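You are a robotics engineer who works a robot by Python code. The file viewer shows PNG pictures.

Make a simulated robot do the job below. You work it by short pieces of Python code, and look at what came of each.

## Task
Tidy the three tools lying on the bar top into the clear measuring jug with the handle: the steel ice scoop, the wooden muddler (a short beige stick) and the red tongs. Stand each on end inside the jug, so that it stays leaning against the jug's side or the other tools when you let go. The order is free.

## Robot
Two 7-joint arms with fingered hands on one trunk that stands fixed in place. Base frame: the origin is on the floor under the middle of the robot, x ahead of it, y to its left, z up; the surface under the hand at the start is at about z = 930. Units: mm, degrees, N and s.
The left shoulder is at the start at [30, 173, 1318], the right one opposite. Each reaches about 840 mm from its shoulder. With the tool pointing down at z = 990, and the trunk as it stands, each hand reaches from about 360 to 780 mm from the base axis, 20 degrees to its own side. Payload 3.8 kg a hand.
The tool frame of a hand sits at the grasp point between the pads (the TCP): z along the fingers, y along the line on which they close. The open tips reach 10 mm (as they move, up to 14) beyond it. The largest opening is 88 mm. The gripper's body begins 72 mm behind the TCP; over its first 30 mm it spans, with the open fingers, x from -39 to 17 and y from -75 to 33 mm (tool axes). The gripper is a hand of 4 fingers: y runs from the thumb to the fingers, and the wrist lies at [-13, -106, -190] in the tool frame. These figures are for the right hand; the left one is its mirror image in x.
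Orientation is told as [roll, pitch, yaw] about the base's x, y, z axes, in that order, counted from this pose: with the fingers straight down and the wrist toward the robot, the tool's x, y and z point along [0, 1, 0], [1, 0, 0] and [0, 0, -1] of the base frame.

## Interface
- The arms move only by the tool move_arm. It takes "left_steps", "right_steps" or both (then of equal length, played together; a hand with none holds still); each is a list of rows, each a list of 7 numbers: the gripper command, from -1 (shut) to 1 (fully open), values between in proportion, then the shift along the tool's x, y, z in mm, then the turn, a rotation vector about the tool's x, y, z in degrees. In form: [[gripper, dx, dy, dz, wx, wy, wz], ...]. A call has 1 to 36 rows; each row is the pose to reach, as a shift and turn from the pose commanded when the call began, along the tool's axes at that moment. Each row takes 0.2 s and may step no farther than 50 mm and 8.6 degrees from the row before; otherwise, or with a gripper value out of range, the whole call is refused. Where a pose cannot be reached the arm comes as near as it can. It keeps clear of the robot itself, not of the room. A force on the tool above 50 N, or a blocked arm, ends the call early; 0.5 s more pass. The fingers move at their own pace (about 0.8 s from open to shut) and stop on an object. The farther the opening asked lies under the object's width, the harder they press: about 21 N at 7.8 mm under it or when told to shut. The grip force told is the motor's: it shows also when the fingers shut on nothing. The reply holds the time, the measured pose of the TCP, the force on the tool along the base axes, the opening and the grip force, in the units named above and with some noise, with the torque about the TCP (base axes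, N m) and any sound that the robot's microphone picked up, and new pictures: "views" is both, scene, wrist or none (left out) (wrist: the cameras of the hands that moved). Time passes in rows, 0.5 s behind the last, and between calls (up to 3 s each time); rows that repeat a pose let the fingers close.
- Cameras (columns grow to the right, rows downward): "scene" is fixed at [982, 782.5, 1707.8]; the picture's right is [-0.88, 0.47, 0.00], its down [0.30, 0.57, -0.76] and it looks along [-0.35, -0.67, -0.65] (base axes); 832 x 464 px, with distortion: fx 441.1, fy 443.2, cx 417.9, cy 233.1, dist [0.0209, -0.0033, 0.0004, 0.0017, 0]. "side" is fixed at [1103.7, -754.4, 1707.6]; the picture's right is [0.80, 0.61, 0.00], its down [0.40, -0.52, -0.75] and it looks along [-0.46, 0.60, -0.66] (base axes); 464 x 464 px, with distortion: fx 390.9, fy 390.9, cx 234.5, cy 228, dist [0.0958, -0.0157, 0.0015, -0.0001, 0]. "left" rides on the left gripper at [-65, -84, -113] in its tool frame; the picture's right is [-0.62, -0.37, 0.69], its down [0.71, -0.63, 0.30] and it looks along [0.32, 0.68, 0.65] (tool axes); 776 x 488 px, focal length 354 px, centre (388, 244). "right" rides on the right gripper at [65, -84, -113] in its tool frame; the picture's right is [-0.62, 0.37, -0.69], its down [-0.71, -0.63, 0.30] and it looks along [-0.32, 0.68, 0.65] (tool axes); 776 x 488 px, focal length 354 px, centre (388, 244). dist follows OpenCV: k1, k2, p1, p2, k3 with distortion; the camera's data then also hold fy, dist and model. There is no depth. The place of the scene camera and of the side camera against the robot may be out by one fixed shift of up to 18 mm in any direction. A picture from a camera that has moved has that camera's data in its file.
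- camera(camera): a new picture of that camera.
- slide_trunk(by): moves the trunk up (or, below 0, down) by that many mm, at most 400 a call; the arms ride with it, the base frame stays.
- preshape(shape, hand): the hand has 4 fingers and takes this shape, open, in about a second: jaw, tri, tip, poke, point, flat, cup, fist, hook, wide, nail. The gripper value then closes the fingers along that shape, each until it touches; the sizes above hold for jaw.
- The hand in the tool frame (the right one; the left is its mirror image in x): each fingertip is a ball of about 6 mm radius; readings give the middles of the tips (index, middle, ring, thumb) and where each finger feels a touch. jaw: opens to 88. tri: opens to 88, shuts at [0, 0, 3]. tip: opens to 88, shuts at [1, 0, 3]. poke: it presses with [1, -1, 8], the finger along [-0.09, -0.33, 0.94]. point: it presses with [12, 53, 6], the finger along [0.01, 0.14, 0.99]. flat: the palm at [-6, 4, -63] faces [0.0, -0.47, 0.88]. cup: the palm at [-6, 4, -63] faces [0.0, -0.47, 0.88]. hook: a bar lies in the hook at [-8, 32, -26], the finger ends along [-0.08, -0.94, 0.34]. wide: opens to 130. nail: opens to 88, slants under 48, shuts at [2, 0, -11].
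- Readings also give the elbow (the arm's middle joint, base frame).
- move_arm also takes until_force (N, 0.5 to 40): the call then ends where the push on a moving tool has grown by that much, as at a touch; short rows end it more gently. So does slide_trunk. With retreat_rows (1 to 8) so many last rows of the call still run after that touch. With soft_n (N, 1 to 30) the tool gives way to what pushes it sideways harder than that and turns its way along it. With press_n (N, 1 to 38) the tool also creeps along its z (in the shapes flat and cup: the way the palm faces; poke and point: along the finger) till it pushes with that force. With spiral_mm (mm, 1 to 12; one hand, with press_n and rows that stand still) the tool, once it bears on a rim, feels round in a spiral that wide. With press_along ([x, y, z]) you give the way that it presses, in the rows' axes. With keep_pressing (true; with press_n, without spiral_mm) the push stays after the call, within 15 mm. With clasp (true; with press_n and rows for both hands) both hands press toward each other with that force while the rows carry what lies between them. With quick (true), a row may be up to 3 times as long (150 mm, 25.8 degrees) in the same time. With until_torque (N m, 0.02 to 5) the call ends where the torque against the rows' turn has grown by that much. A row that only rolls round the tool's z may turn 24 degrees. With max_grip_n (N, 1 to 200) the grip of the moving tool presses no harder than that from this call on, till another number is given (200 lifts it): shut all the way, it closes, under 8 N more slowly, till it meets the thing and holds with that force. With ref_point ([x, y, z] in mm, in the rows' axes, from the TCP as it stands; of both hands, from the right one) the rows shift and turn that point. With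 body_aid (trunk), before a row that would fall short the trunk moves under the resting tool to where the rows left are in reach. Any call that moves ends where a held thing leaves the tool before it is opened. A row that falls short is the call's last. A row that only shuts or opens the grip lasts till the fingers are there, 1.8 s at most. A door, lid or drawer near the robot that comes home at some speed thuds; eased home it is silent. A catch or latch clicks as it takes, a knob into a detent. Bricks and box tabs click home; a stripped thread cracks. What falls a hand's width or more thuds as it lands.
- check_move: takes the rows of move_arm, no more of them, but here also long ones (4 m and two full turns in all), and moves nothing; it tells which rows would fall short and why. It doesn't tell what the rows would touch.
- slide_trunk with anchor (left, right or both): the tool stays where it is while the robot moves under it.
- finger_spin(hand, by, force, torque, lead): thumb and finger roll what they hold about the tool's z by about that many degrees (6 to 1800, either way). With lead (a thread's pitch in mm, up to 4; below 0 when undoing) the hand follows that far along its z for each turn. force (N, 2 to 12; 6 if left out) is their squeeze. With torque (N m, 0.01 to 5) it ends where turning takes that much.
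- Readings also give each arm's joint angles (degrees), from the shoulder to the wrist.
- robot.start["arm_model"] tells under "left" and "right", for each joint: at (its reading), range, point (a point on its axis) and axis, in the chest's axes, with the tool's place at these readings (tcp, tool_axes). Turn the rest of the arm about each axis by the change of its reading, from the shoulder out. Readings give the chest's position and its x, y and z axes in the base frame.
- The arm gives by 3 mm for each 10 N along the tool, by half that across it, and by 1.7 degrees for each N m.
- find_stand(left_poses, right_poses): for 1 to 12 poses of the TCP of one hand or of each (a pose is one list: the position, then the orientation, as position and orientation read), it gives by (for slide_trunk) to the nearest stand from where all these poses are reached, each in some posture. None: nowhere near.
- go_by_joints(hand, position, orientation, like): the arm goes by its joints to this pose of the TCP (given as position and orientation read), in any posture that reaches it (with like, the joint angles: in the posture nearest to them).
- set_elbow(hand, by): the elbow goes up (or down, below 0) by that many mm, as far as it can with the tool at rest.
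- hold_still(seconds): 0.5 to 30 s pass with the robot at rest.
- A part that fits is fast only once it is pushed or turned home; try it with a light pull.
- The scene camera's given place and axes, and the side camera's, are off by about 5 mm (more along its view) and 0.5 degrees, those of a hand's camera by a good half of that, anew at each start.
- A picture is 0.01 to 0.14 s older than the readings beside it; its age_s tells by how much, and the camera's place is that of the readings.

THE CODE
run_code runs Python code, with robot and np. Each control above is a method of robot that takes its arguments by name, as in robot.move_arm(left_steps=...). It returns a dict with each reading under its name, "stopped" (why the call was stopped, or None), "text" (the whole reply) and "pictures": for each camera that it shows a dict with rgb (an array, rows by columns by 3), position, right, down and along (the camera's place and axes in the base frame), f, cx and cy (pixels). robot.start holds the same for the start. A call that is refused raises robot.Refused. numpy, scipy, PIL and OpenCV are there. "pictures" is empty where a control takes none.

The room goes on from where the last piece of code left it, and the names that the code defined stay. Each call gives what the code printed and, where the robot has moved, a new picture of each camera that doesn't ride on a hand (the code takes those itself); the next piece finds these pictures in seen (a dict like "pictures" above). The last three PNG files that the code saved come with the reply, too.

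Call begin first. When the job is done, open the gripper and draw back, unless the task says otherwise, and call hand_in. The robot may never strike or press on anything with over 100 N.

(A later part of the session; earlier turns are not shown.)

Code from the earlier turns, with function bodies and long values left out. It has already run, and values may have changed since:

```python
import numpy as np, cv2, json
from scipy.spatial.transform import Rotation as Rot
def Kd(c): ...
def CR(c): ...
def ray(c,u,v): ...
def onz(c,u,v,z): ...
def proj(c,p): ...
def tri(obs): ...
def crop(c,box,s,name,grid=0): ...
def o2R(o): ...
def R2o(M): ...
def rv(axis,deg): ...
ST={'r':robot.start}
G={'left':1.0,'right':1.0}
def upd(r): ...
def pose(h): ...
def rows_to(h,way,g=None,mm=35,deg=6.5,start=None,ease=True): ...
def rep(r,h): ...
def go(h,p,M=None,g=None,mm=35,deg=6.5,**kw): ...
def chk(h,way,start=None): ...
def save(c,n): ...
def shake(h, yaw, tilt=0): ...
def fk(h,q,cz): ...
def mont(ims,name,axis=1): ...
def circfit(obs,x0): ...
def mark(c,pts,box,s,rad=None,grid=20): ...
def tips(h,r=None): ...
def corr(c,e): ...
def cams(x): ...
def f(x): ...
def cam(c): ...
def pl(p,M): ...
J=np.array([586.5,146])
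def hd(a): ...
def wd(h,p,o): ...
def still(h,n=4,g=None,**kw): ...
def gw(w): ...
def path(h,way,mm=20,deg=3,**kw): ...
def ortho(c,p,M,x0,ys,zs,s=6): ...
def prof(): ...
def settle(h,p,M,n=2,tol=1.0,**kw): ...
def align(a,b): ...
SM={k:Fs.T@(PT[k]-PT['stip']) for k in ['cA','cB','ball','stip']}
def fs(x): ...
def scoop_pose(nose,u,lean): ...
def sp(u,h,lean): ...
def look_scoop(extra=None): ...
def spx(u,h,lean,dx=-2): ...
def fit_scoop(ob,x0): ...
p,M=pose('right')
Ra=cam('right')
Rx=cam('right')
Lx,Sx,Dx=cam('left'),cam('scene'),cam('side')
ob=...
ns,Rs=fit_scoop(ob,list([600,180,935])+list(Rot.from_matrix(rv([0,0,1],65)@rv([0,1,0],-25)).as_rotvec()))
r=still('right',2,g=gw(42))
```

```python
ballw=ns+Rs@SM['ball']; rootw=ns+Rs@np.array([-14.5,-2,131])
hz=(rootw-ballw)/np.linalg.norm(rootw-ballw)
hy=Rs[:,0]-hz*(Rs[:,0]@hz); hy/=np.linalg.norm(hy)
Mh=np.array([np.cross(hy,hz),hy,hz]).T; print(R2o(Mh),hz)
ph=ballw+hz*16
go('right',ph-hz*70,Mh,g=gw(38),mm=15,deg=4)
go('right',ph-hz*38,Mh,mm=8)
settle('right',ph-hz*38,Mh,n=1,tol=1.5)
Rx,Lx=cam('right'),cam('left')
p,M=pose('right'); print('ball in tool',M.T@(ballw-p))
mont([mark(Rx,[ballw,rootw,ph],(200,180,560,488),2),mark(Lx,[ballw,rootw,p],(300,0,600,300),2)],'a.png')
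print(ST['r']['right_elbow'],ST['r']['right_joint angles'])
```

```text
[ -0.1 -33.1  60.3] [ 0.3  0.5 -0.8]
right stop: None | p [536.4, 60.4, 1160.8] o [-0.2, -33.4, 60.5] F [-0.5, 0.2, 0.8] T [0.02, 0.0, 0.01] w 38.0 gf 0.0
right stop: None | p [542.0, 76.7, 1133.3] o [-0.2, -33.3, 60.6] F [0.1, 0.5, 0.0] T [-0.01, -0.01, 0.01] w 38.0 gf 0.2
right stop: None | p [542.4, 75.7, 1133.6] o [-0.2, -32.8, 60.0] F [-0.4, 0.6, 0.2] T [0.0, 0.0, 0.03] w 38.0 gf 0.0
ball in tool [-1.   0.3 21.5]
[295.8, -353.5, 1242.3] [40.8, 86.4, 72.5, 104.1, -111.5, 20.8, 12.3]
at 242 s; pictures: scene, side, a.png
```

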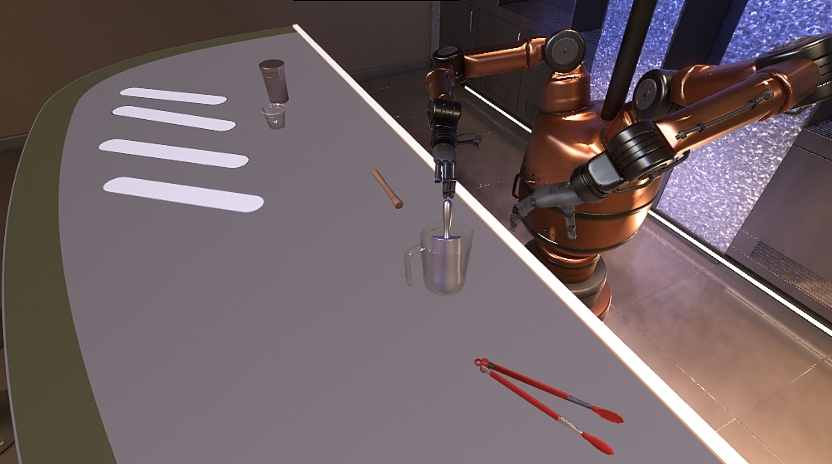

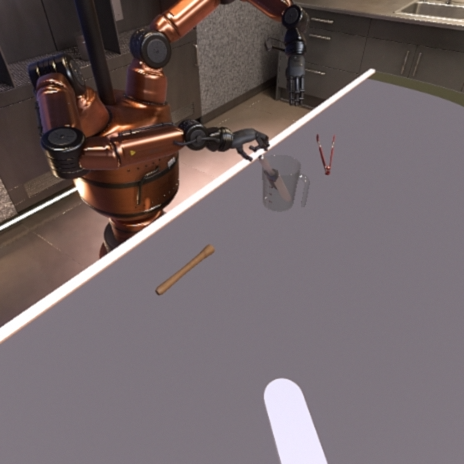

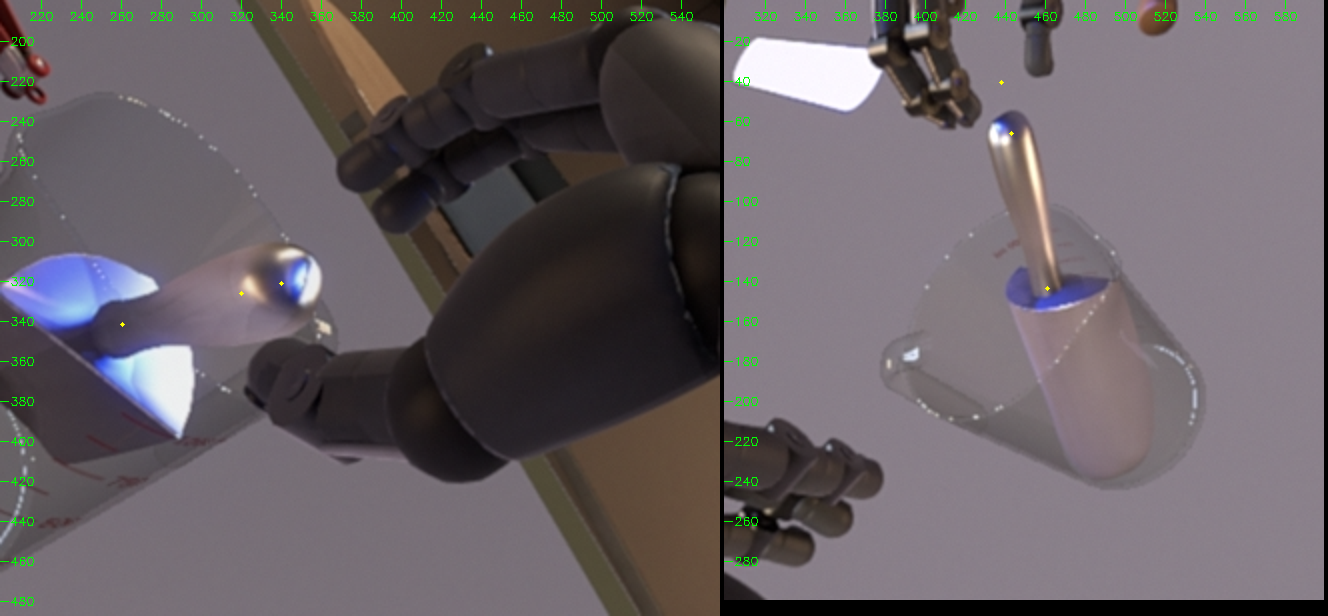

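```python
r=go('right',ph+hy*2.5,Mh,mm=4,until_force=2)
still('right',2,g=gw(25),max_grip_n=10)
r=still('right',4,g=-1,max_grip_n=10); print(r['right_fingertips'])
r=still('right',6); print(r['right_mean force'],r['right_fingertips'])
Rx,Lx=cam('right'),cam('left')
mont([mark(Rx,[ballw,rootw,ph],(200,180,560,488),2),mark(Lx,[ballw,rootw],(300,0,600,300),2)],'a.png')
```

```text
right stop: None | p [555.3, 93.9, 1105.1] o [0.1, -33.3, 60.3] F [-0.3, -0.5, -0.9] T [0.03, 0.02, -0.01] w 38.0 gf 0.1
right stop: None | p [555.2, 93.5, 1105.3] o [0.1, -33.3, 60.2] F [0.1, 0.1, -0.2] T [0.01, -0.02, 0.03] w 24.0 gf 0.1
right stop: None | p [555.3, 93.5, 1105.3] o [0.1, -33.4, 60.2] F [-0.1, -0.1, -1.1] T [0.02, -0.04, -0.01] w 15.5 gf 7.0
    right_touch: [[6.4, 10.0, 2.7], [-5.4, 10.7, 3.1], -, [1.7, -9.3, 1.8]]
[[7.1, 14.5, 3.5], [-8.6, 13.2, 3.1], [-21.5, -6.0, -52.8], [0.3, -13.8, 2.5]]
right stop: None | p [555.2, 93.5, 1105.3] o [0.1, -33.4, 60.2] F [-0.6, 0.4, 0.1] T [0.0, -0.01, 0.01] w 15.4 gf 7.1
    right_touch: [[6.1, 11.3, 2.8], [-4.2, 8.7, 2.8], -, [2.0, -8.8, 2.4]]
[0.12, -0.01, 0.0] [[7.1, 14.5, 3.5], [-7.2, 12.2, 2.8], [-20.6, -4.6, -55.0], [0.3, -13.8, 2.5]]
at 249 s; pictures: scene, side, a.png
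```

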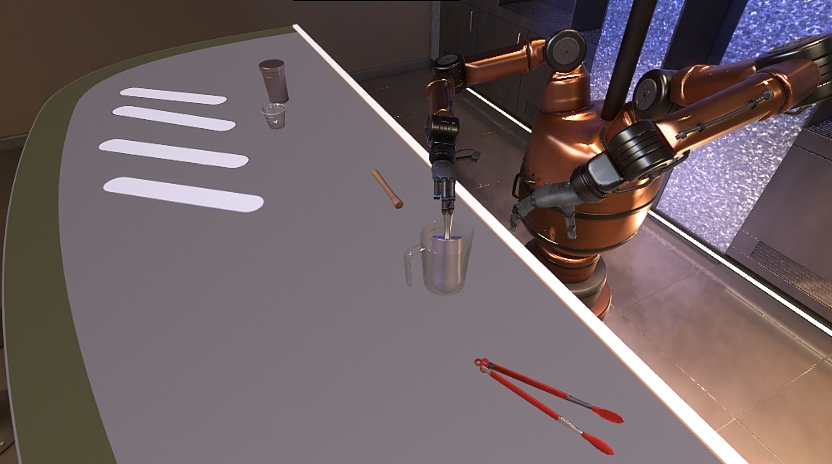

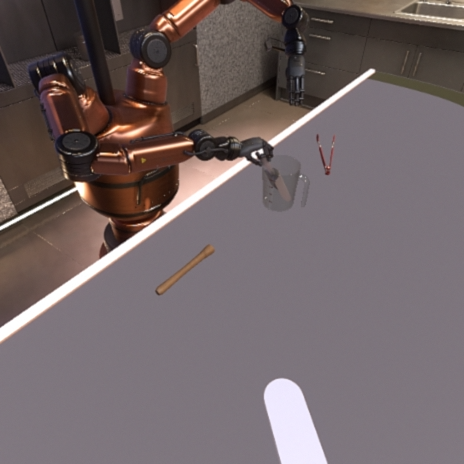

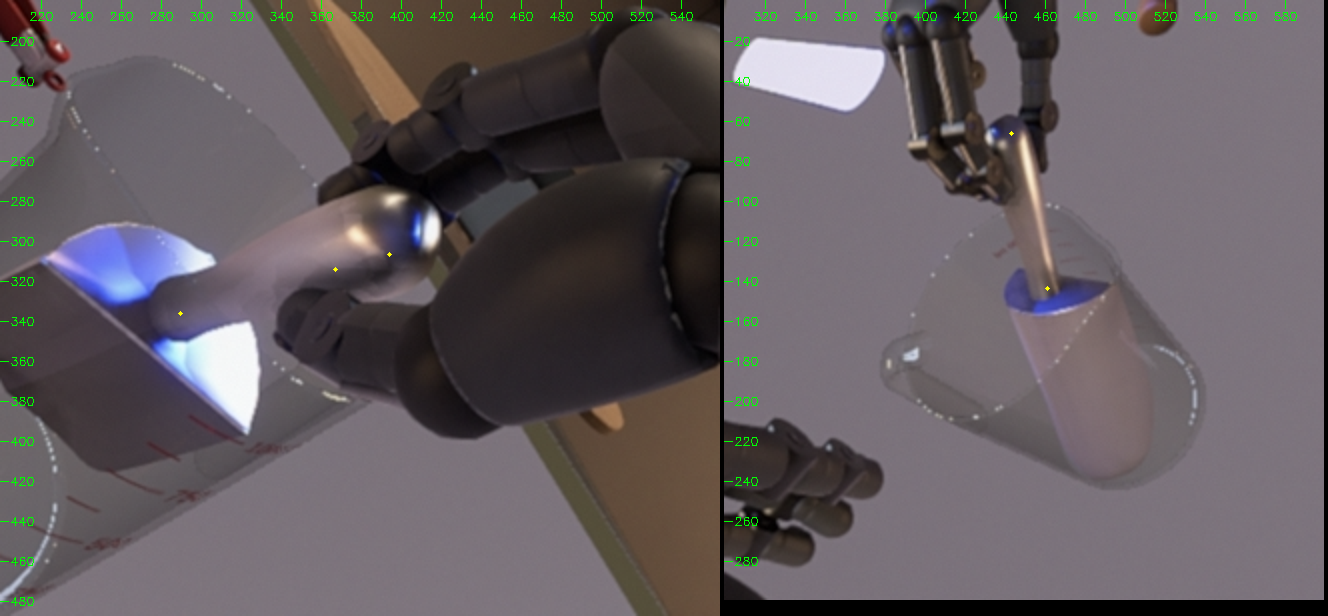

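```python
p,M=pose('right')
Rs2=rv(np.cross([0,0,1],Rs[:,0]),0.85)@Rs
sn=M.T@(ns-p); sR=M.T@Rs2
def sp2(U,u,h,lean): return scoop_pose(list(J+hd(U)*u)+[935+h],U,lean)
way=[(ns+[-1.5,-3,3]-M@sn,M),sp2(66,34,9,-16),sp2(75,25,8,-5),sp2(84,16,8,5),sp2(90,10,8,11)]
chk('right',way+[sp2(90,10,0,17)])
r=path('right',way[:3],mm=5,deg=1.5,until_force=2.5)
if not r['stopped']: r=path('right',way[3:],mm=5,deg=1.5,until_force=2.5)
r=still('right',6); print(r['right_mean force'],r['right_fingertips'])
def look2():
    p,M=pose('right'); pts=[p+M@(sn+sR@SM[k]) for k in SM]
    ring=[[J[0]+r_*np.cos(t),J[1]+r_*np.sin(t),z] for r_,z in ((58,1077),(46,936)) for t in np.linspace(0,6.283,13)]
    Sx,Dx,Lx,Rx=cam('scene'),cam('side'),cam('left'),cam('right')
    mont([mark(Sx,pts+ring,(395,170,495,305),6),mark(Dx,pts+ring,(240,110,330,220),7)],'a.png')
    mont([mark(Lx,pts+ring,(280,0,580,300),3),mark(Rx,pts+ring,(140,200,460,488),3)],'b.png')
    return Sx,Dx,Lx,Rx
Sx,Dx,Lx,Rx=look2()
```

```text
6 right hand would fall short: row 6 (row 6: the arm is stretched; short by 23.0 mm and 6.0 degrees; no clear posture reaches the last pose from here; it does with the tool turned by [21.0, -21.0, 4.0] degrees about the base axes; with body_aid the robot looks for a place from which the rows are in reach)
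right fingertips at the last pose, as now bent (base frame): [[580.0, 207.0, 1121.0], [594.0, 205.0, 1122.0], [608.0, 198.0, 1182.0], [588.0, 178.0, 1127.0]]
right stop: None | p [584.7, 133.2, 1135.2] o [-0.5, -12.4, 75.3] F [-0.5, 0.0, -0.9] T [0.01, 0.01, 0.0] w 16.2 gf 10.0
    right_touch: [[7.0, 11.2, 3.2], [-4.3, 10.5, 2.8], -, [2.3, -9.4, 1.4]]
right stop: None | p [588.7, 172.0, 1138.3] o [-0.1, 3.2, 89.8] F [-0.4, -0.6, 0.1] T [0.01, -0.01, -0.04] w 14.8 gf 10.9
    right_touch: [[7.3, 10.7, 3.0], [-4.1, 9.5, 2.6], -, [1.3, -8.2, 3.8]]
right stop: None | p [589.1, 170.7, 1137.8] o [-0.3, 3.5, 89.8] F [-0.2, -0.4, 0.0] T [0.0, 0.01, -0.02] w 14.6 gf 9.7
    right_touch: [[5.5, 11.6, 2.8], [-3.8, 10.2, 2.6], -, [1.1, -9.3, 3.1]]
[-0.06, -0.03, -1.19] [[7.1, 14.2, 2.3], [-7.2, 11.6, 2.3], [-20.6, -4.6, -55.0], [0.6, -13.2, 1.9]]
at 258 s; pictures: scene, side, a.png, b.png
```

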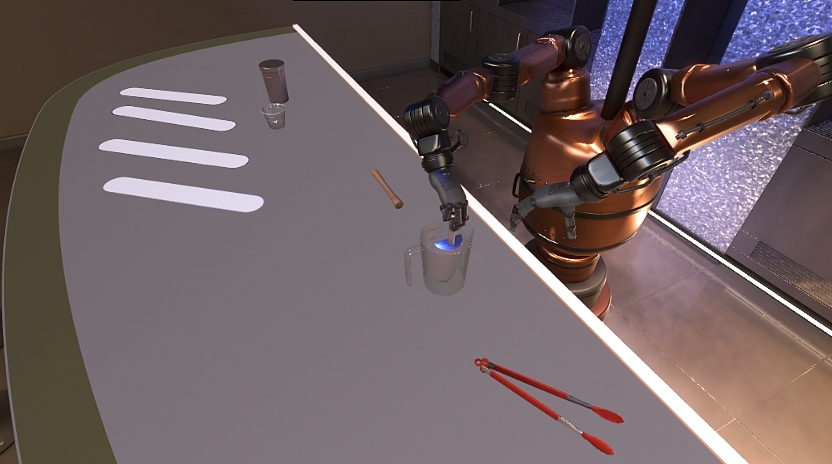

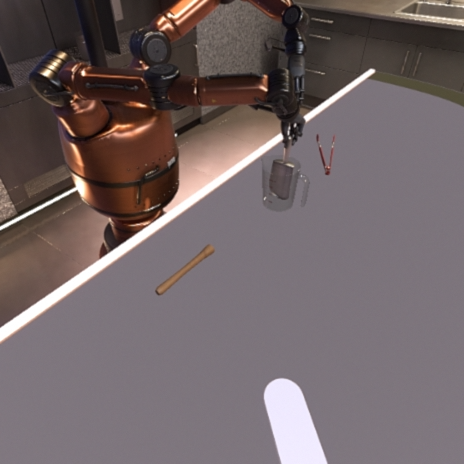

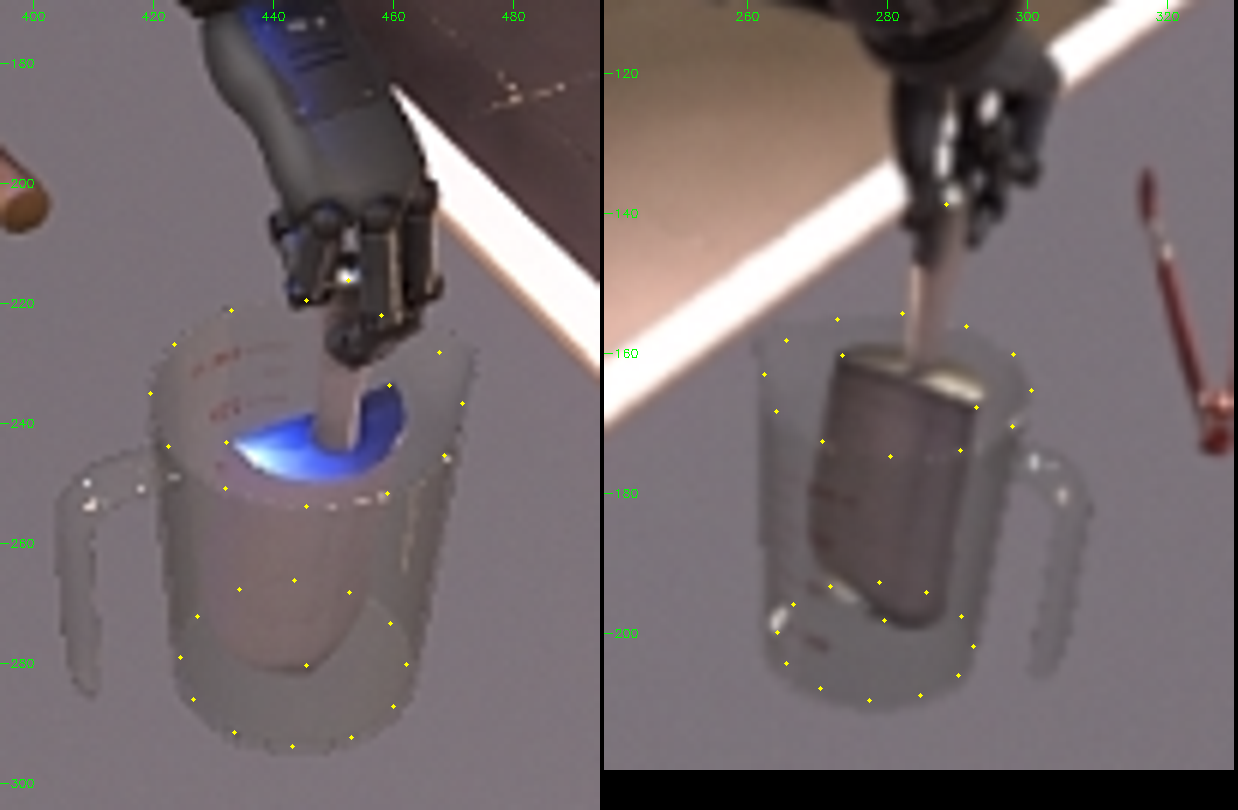

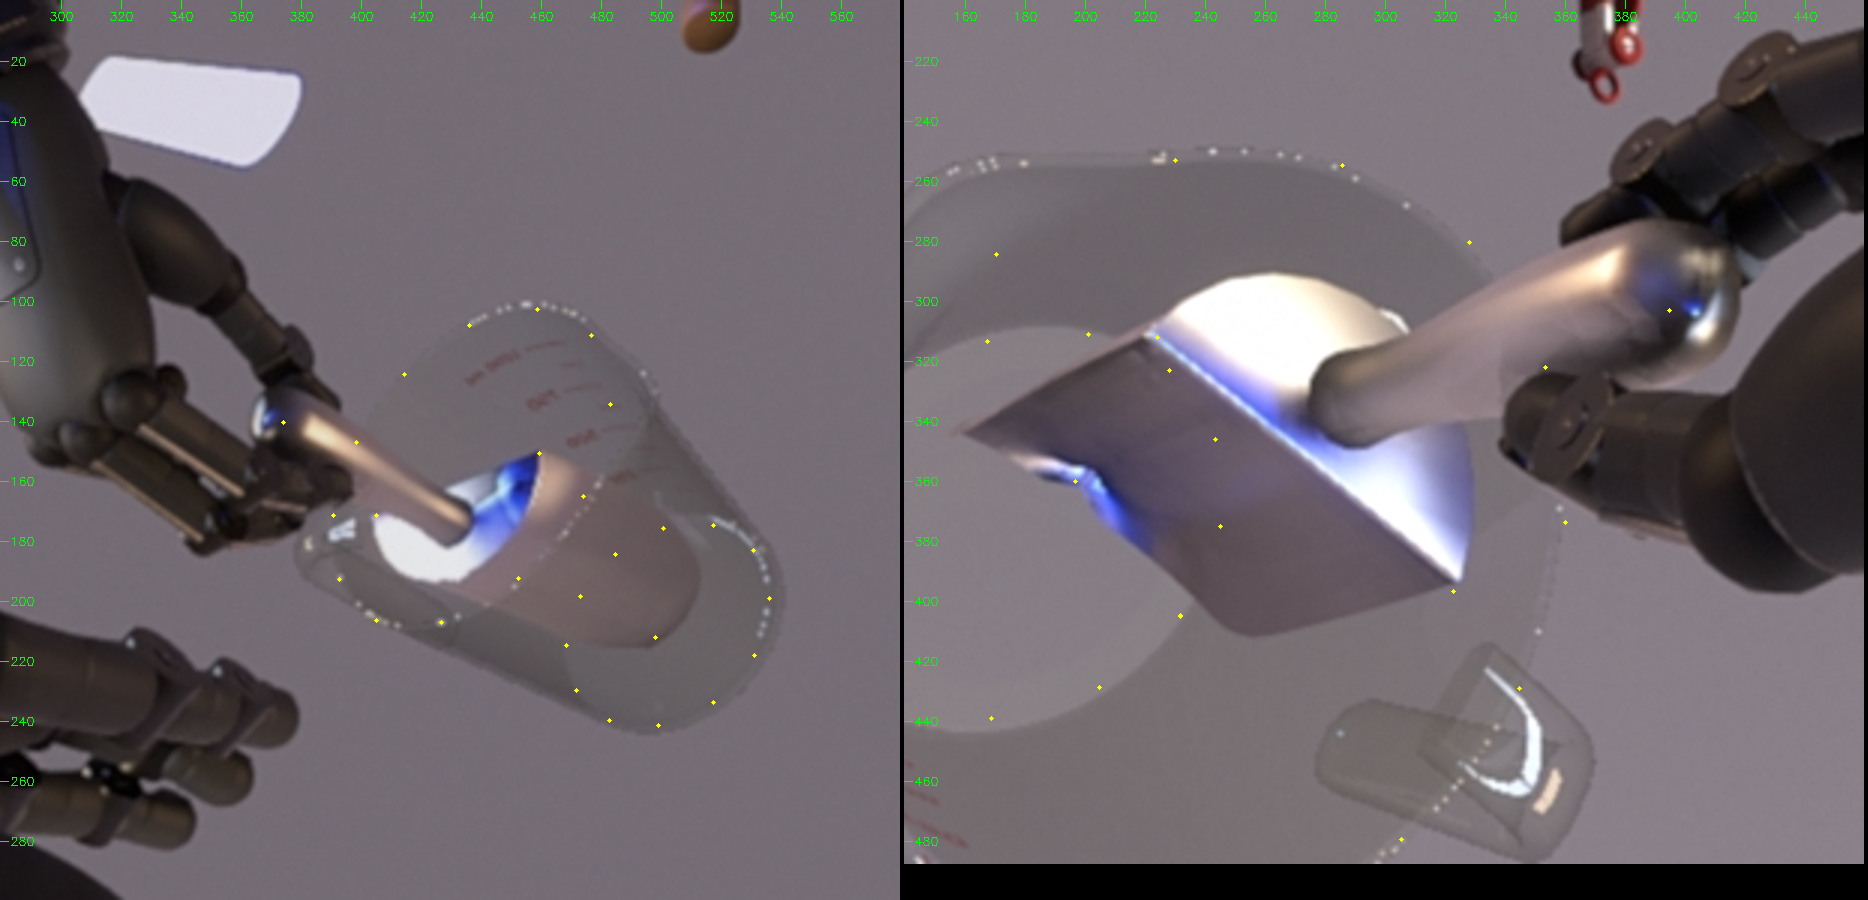

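```python
U=68
print([wd('right',*sp2(U,8,0,l)) for l in (11,13,15,17)])
r=path('right',[sp2(U,9,8,11),sp2(U,8,6,14)],mm=4,deg=2,until_force=2.5)
for i in range(6):
    r=still('right',6); fz=r['right_mean force'][2]; print(fz)
    if fz>-0.45: break
    p,M=pose('right'); r=upd(robot.move_arm(right_steps=[[G['right']]+list(map(float,M.T@[0,0,-d]))+[0,0,0] for d in (0.7,1.4,2.0)],until_force=1.2)); print(r['stopped'],r['right_position'])
p,M=pose('right'); print('nose',p+M@sn-[J[0],J[1],935])
Sx,Dx,Lx,Rx=look2()
```

```text
[(597.0, 1327), (607.0, 1330), (617.0, 1332), (628.0, 1333)]
right stop: None | p [601.2, 178.0, 1136.1] o [-0.4, 6.4, 67.9] F [0.4, -0.8, -1.7] T [0.03, -0.06, 0.02] w 14.6 gf 9.8
    right_touch: [[5.8, 11.2, 2.9], [-4.2, 10.5, 3.5], -, [1.0, -8.7, 2.9]]
right stop: None | p [601.5, 177.5, 1136.4] o [-0.4, 6.4, 67.9] F [0.3, -0.1, -1.5] T [0.0, -0.04, 0.02] w 14.6 gf 10.8
    right_touch: [[6.7, 10.6, 2.5], [-4.6, 10.3, 3.4], -, [1.5, -8.6, 3.5]]
-1.19
None [601.2, 175.8, 1135.2]
right stop: None | p [601.1, 176.3, 1135.0] o [-0.4, 6.4, 67.9] F [0.4, 0.1, -1.3] T [0.04, -0.01, -0.01] w 14.6 gf 9.9
    right_touch: [[5.4, 10.8, 3.5], [-4.3, 10.4, 3.9], -, [1.4, -9.4, 2.6]]
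-0.99
None [600.8, 177.4, 1132.2]
right stop: None | p [600.9, 177.1, 1132.2] o [-0.4, 6.4, 67.9] F [0.2, 0.1, -1.1] T [0.03, 0.02, 0.02] w 14.6 gf 10.0
    right_touch: [[5.9, 11.3, 3.1], [-4.0, 10.7, 2.5], -, [1.1, -9.0, 3.8]]
-1.08
stopped in row 3 (right hand): the force on the tool changed by as much as was asked; the commanded pose now lies on the row's line, as far along as the tool got [599.8, 176.6, 1131.3]
right stop: None | p [599.8, 176.9, 1131.3] o [-0.4, 6.4, 67.9] F [-1.0, -0.2, -0.7] T [0.03, -0.04, -0.02] w 14.0 gf 9.9
    right_touch: [[5.9, 10.7, 2.8], [-5.3, 9.1, 2.6], -, [1.6, -9.0, 3.8]]
-0.48
stopped in row 3 (right hand): the force on the tool changed by as much as was asked; the commanded pose now lies on the row's line, as far along as the tool got [600.2, 177.4, 1129.9]
right stop: None | p [600.3, 177.5, 1130.1] o [-0.4, 6.4, 67.9] F [-0.5, 0.1, -1.2] T [0.0, 0.0, -0.04] w 16.2 gf 10.1
    right_touch: [[6.3, 10.6, 3.0], [-3.9, 9.7, 3.5], -, [0.4, -8.5, 2.3]]
-1.08
stopped in row 3 (right hand): the force on the tool changed by as much as was asked; the commanded pose now lies on the row's line, as far along as the tool got [600.4, 177.6, 1130.3]
right stop: None | p [600.5, 177.6, 1130.3] o [-0.4, 6.4, 67.9] F [-0.3, -0.4, -0.3] T [0.03, -0.02, 0.02] w 15.0 gf 9.8
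    right_touch: [[7.2, 10.6, 2.6], [-3.5, 10.4, 2.9], -, [1.9, -8.9, 4.0]]
-0.49
stopped in row 3 (right hand): the force on the tool changed by as much as was asked; the commanded pose now lies on the row's line, as far along as the tool got [599.9, 177.6, 1130.4]
nose [1.3 8.9 0.4]
at 277 s; pictures: scene, side, a.png, b.png
```

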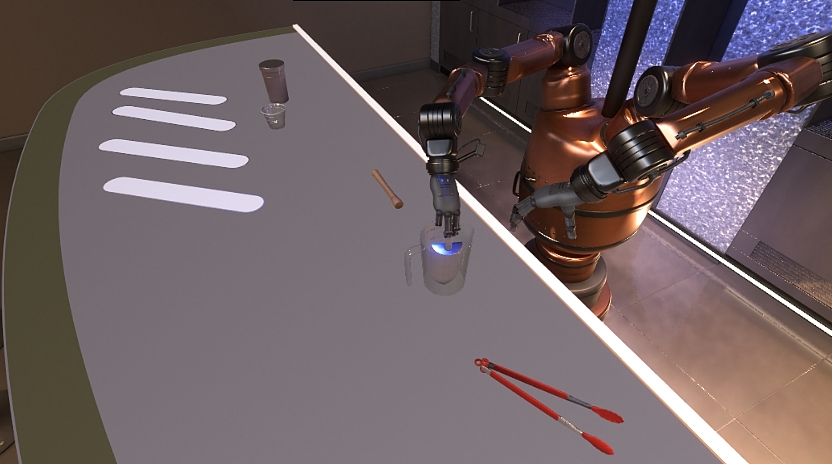

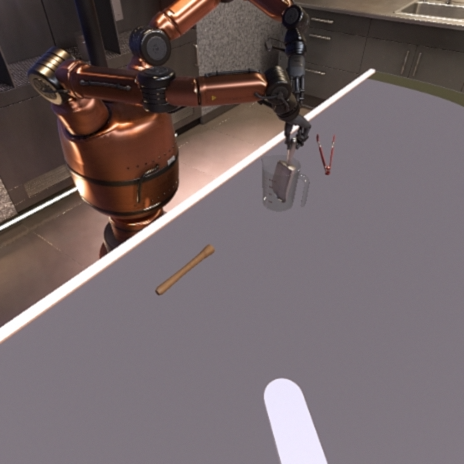

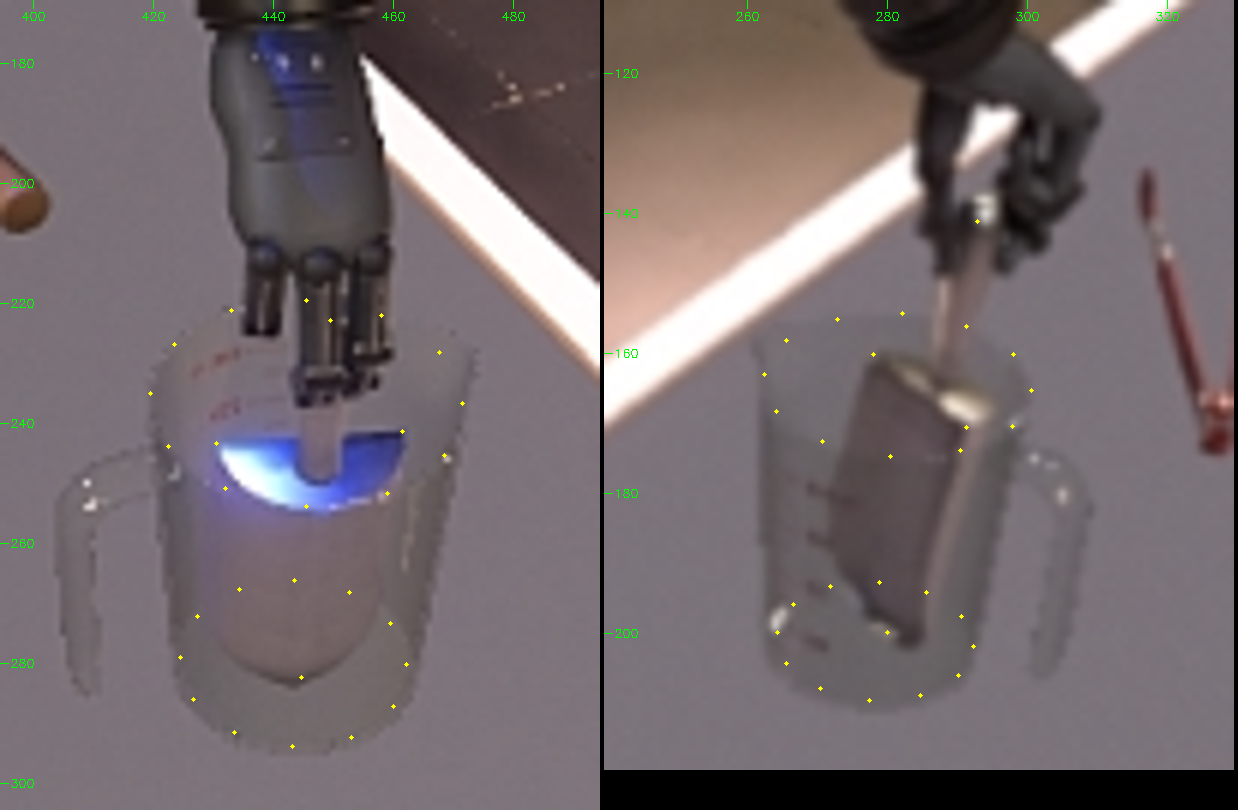

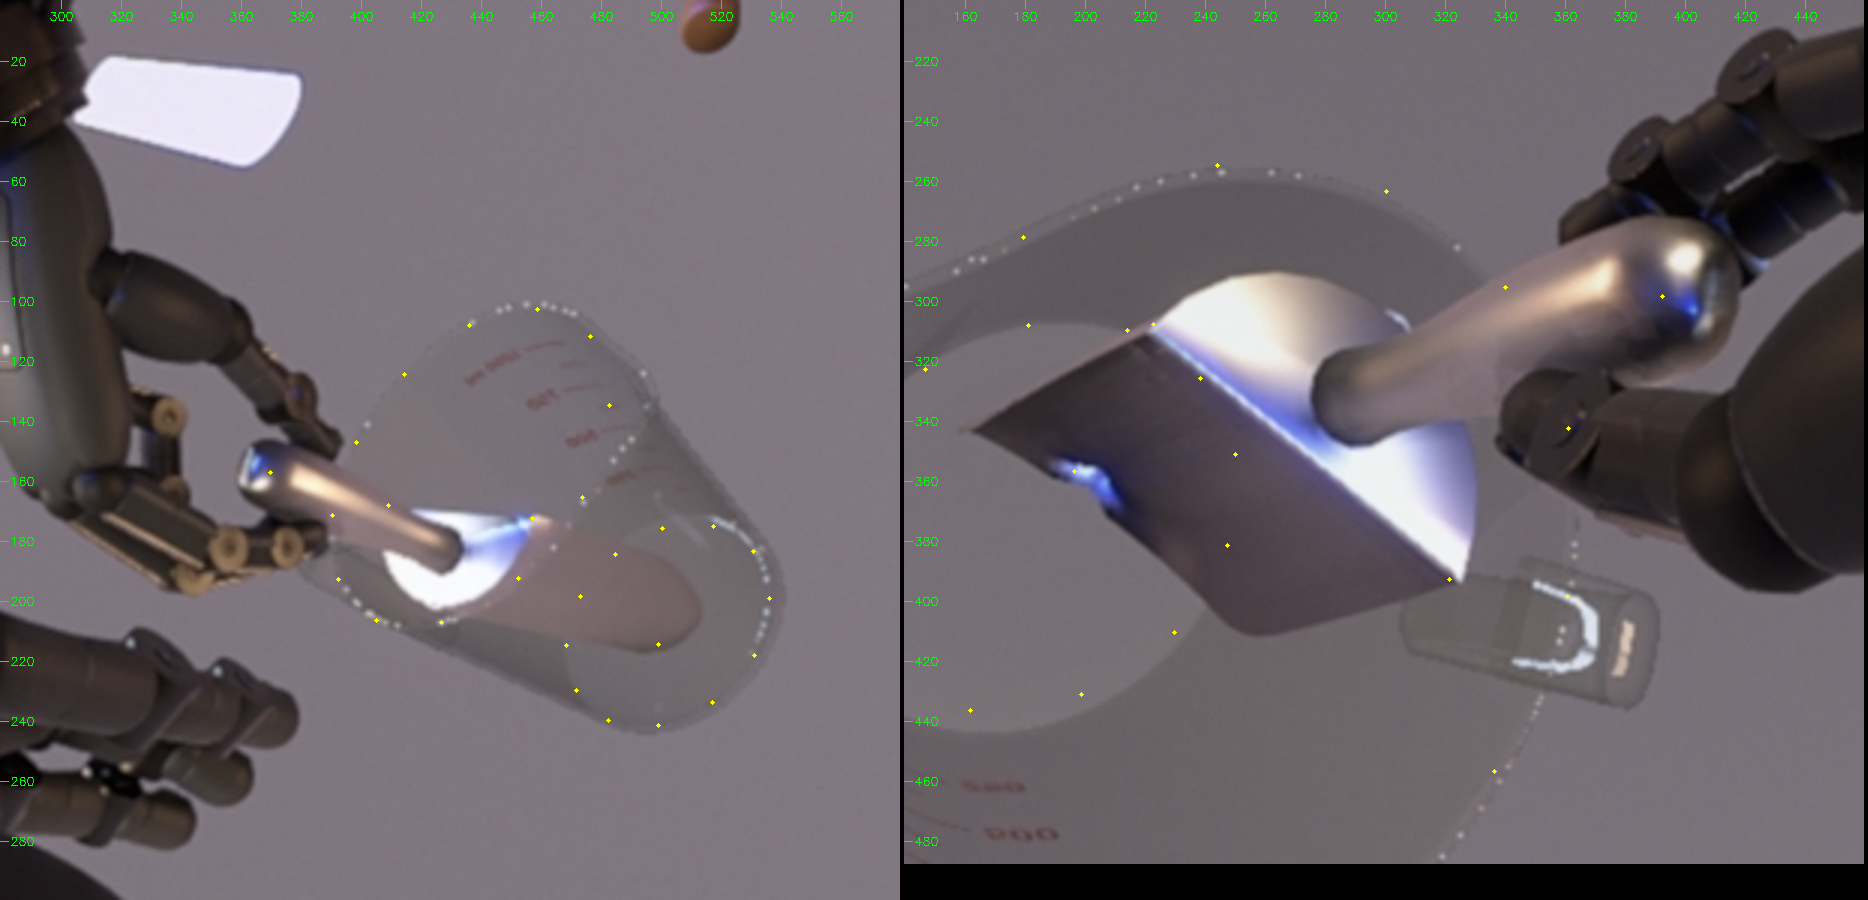

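```python
r=still('right',3,g=gw(20))
r=still('right',2,g=gw(26))
Ra=cam('right')
p,M=pose('right'); hu=np.r_[hd(U),0]
Mr=rv(np.cross([0,0,1],hu),-3)@M
r=go('right',p+hu*13+[0,0,-1],Mr,mm=2,until_force=2)
r=still('right',2,g=gw(38))
Rb=cam('right')
p,M=pose('right')
r=go('right',p+[0,0,48]+hu*5,rv(np.cross([0,0,1],hu),-4)@M,mm=5,until_force=2)
Rx,Lx,Sx,Dx=cam('right'),cam('left'),cam('scene'),cam('side')
mont([crop(x,(140,200,460,488),2,None,20) for x in (Ra,Rb)]+[crop(Lx,(300,50,580,300),2,None,20)],'a.png')
mont([crop(Sx,(395,180,485,300),8,None,10),crop(Dx,(245,120,325,215),10,None,10)],'b.png')
```

```text
right stop: None | p [599.9, 177.0, 1130.2] o [-0.4, 6.4, 67.9] F [0.2, -0.8, -0.3] T [0.02, -0.01, -0.01] w 18.8 gf 0.0
right stop: None | p [599.8, 177.0, 1130.1] o [-0.4, 6.4, 67.9] F [-0.1, -0.5, -0.5] T [-0.01, -0.01, 0.0] w 24.8 gf 0.1
right stop: None | p [606.1, 188.1, 1129.8] o [-0.6, 3.6, 67.9] F [0.2, 0.6, 0.7] T [-0.04, -0.01, -0.01] w 26.6 gf 0.1
right stop: None | p [606.1, 188.0, 1129.8] o [-0.6, 3.6, 67.9] F [-0.5, -0.7, -0.4] T [0.03, 0.02, 0.02] w 37.5 gf 0.0
right stop: None | p [608.0, 193.7, 1177.8] o [-0.4, -0.4, 67.9] F [-0.3, 0.1, 0.3] T [-0.01, 0.0, 0.0] w 37.5 gf 0.0
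at 284 s; pictures: scene, side, a.png, b.png
```

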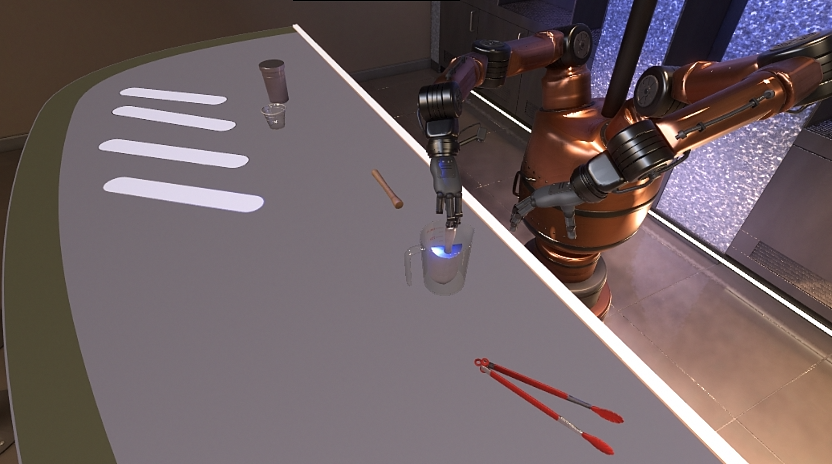

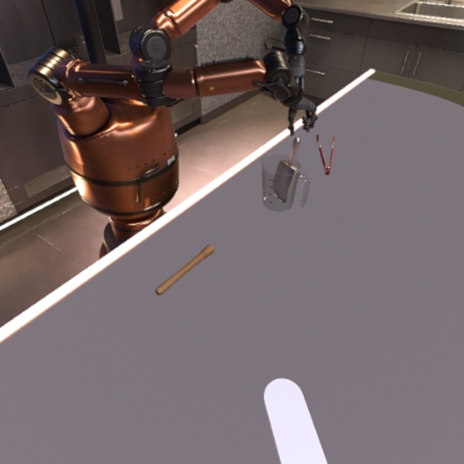

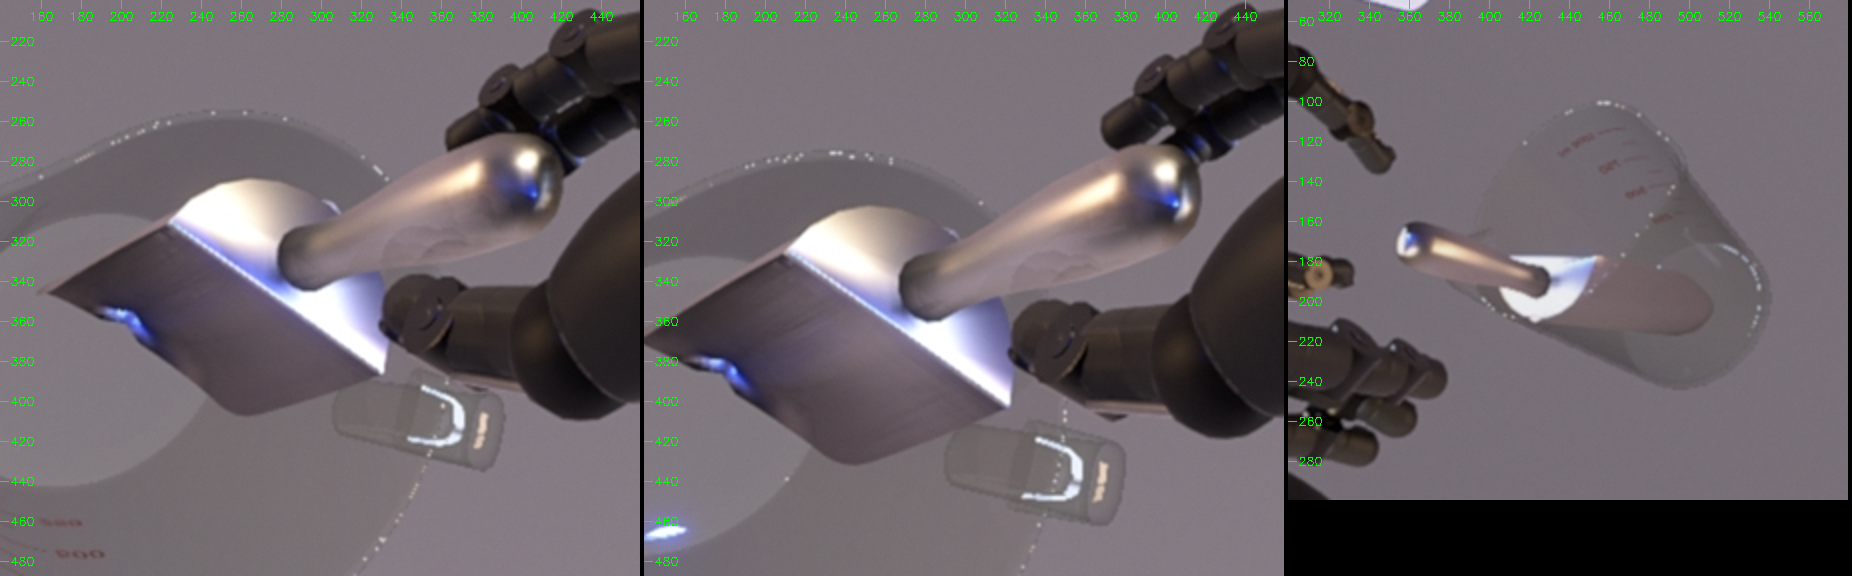

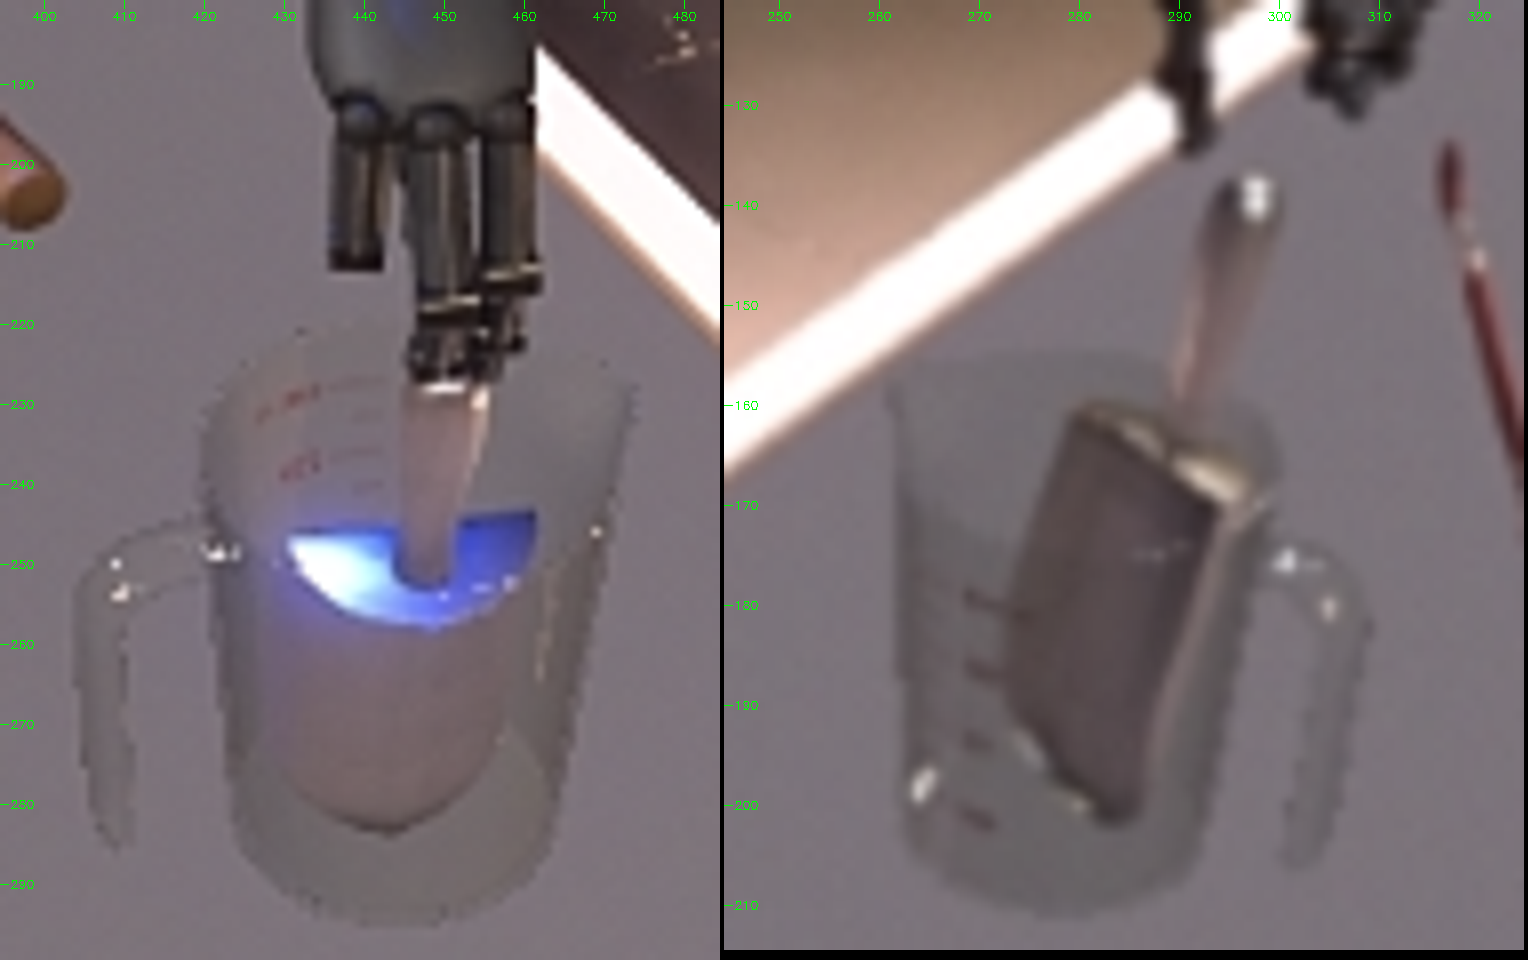

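```python
go('right',[570,100,1215],[0,-5,55])
go('right',[520,-150,1150],[0,0,10])
go('right',[500,-230,1060],[0,0,0]); Ra=cam('right')
go('right',[560,-230,1050],[0,0,35]); Rb=cam('right')
Sx,Dx=cam('scene'),cam('side')
mont([crop(Ra,(150,130,480,440),3,None,20),crop(Rb,(150,180,450,488),3,None,20)],'a.png')
mont([crop(Sx,(360,160,420,215),10,None,10),crop(Dx,(145,235,225,305),10,None,10)],'b.png')
```

```text
right stop: None | p [569.9, 98.0, 1215.4] o [0.1, -5.2, 55.3] F [0.5, -0.1, -0.4] T [-0.02, -0.02, 0.0] w 37.5 gf 0.1
right stop: None | p [517.0, -150.2, 1149.8] o [-0.1, -0.1, 10.0] F [-0.3, -0.7, -1.0] T [-0.01, 0.0, 0.01] w 37.5 gf 0.0
right stop: None | p [499.8, -228.7, 1059.1] o [-0.1, -0.1, -0.3] F [0.4, -0.3, 0.5] T [0.04, 0.0, -0.03] w 37.5 gf 0.1
right stop: None | p [560.4, -231.6, 1051.2] o [0.6, 0.1, 35.0] F [0.4, 0.6, 0.2] T [0.03, 0.0, 0.01] w 37.5 gf 0.1
at 292 s; pictures: scene, side, a.png, b.png
```

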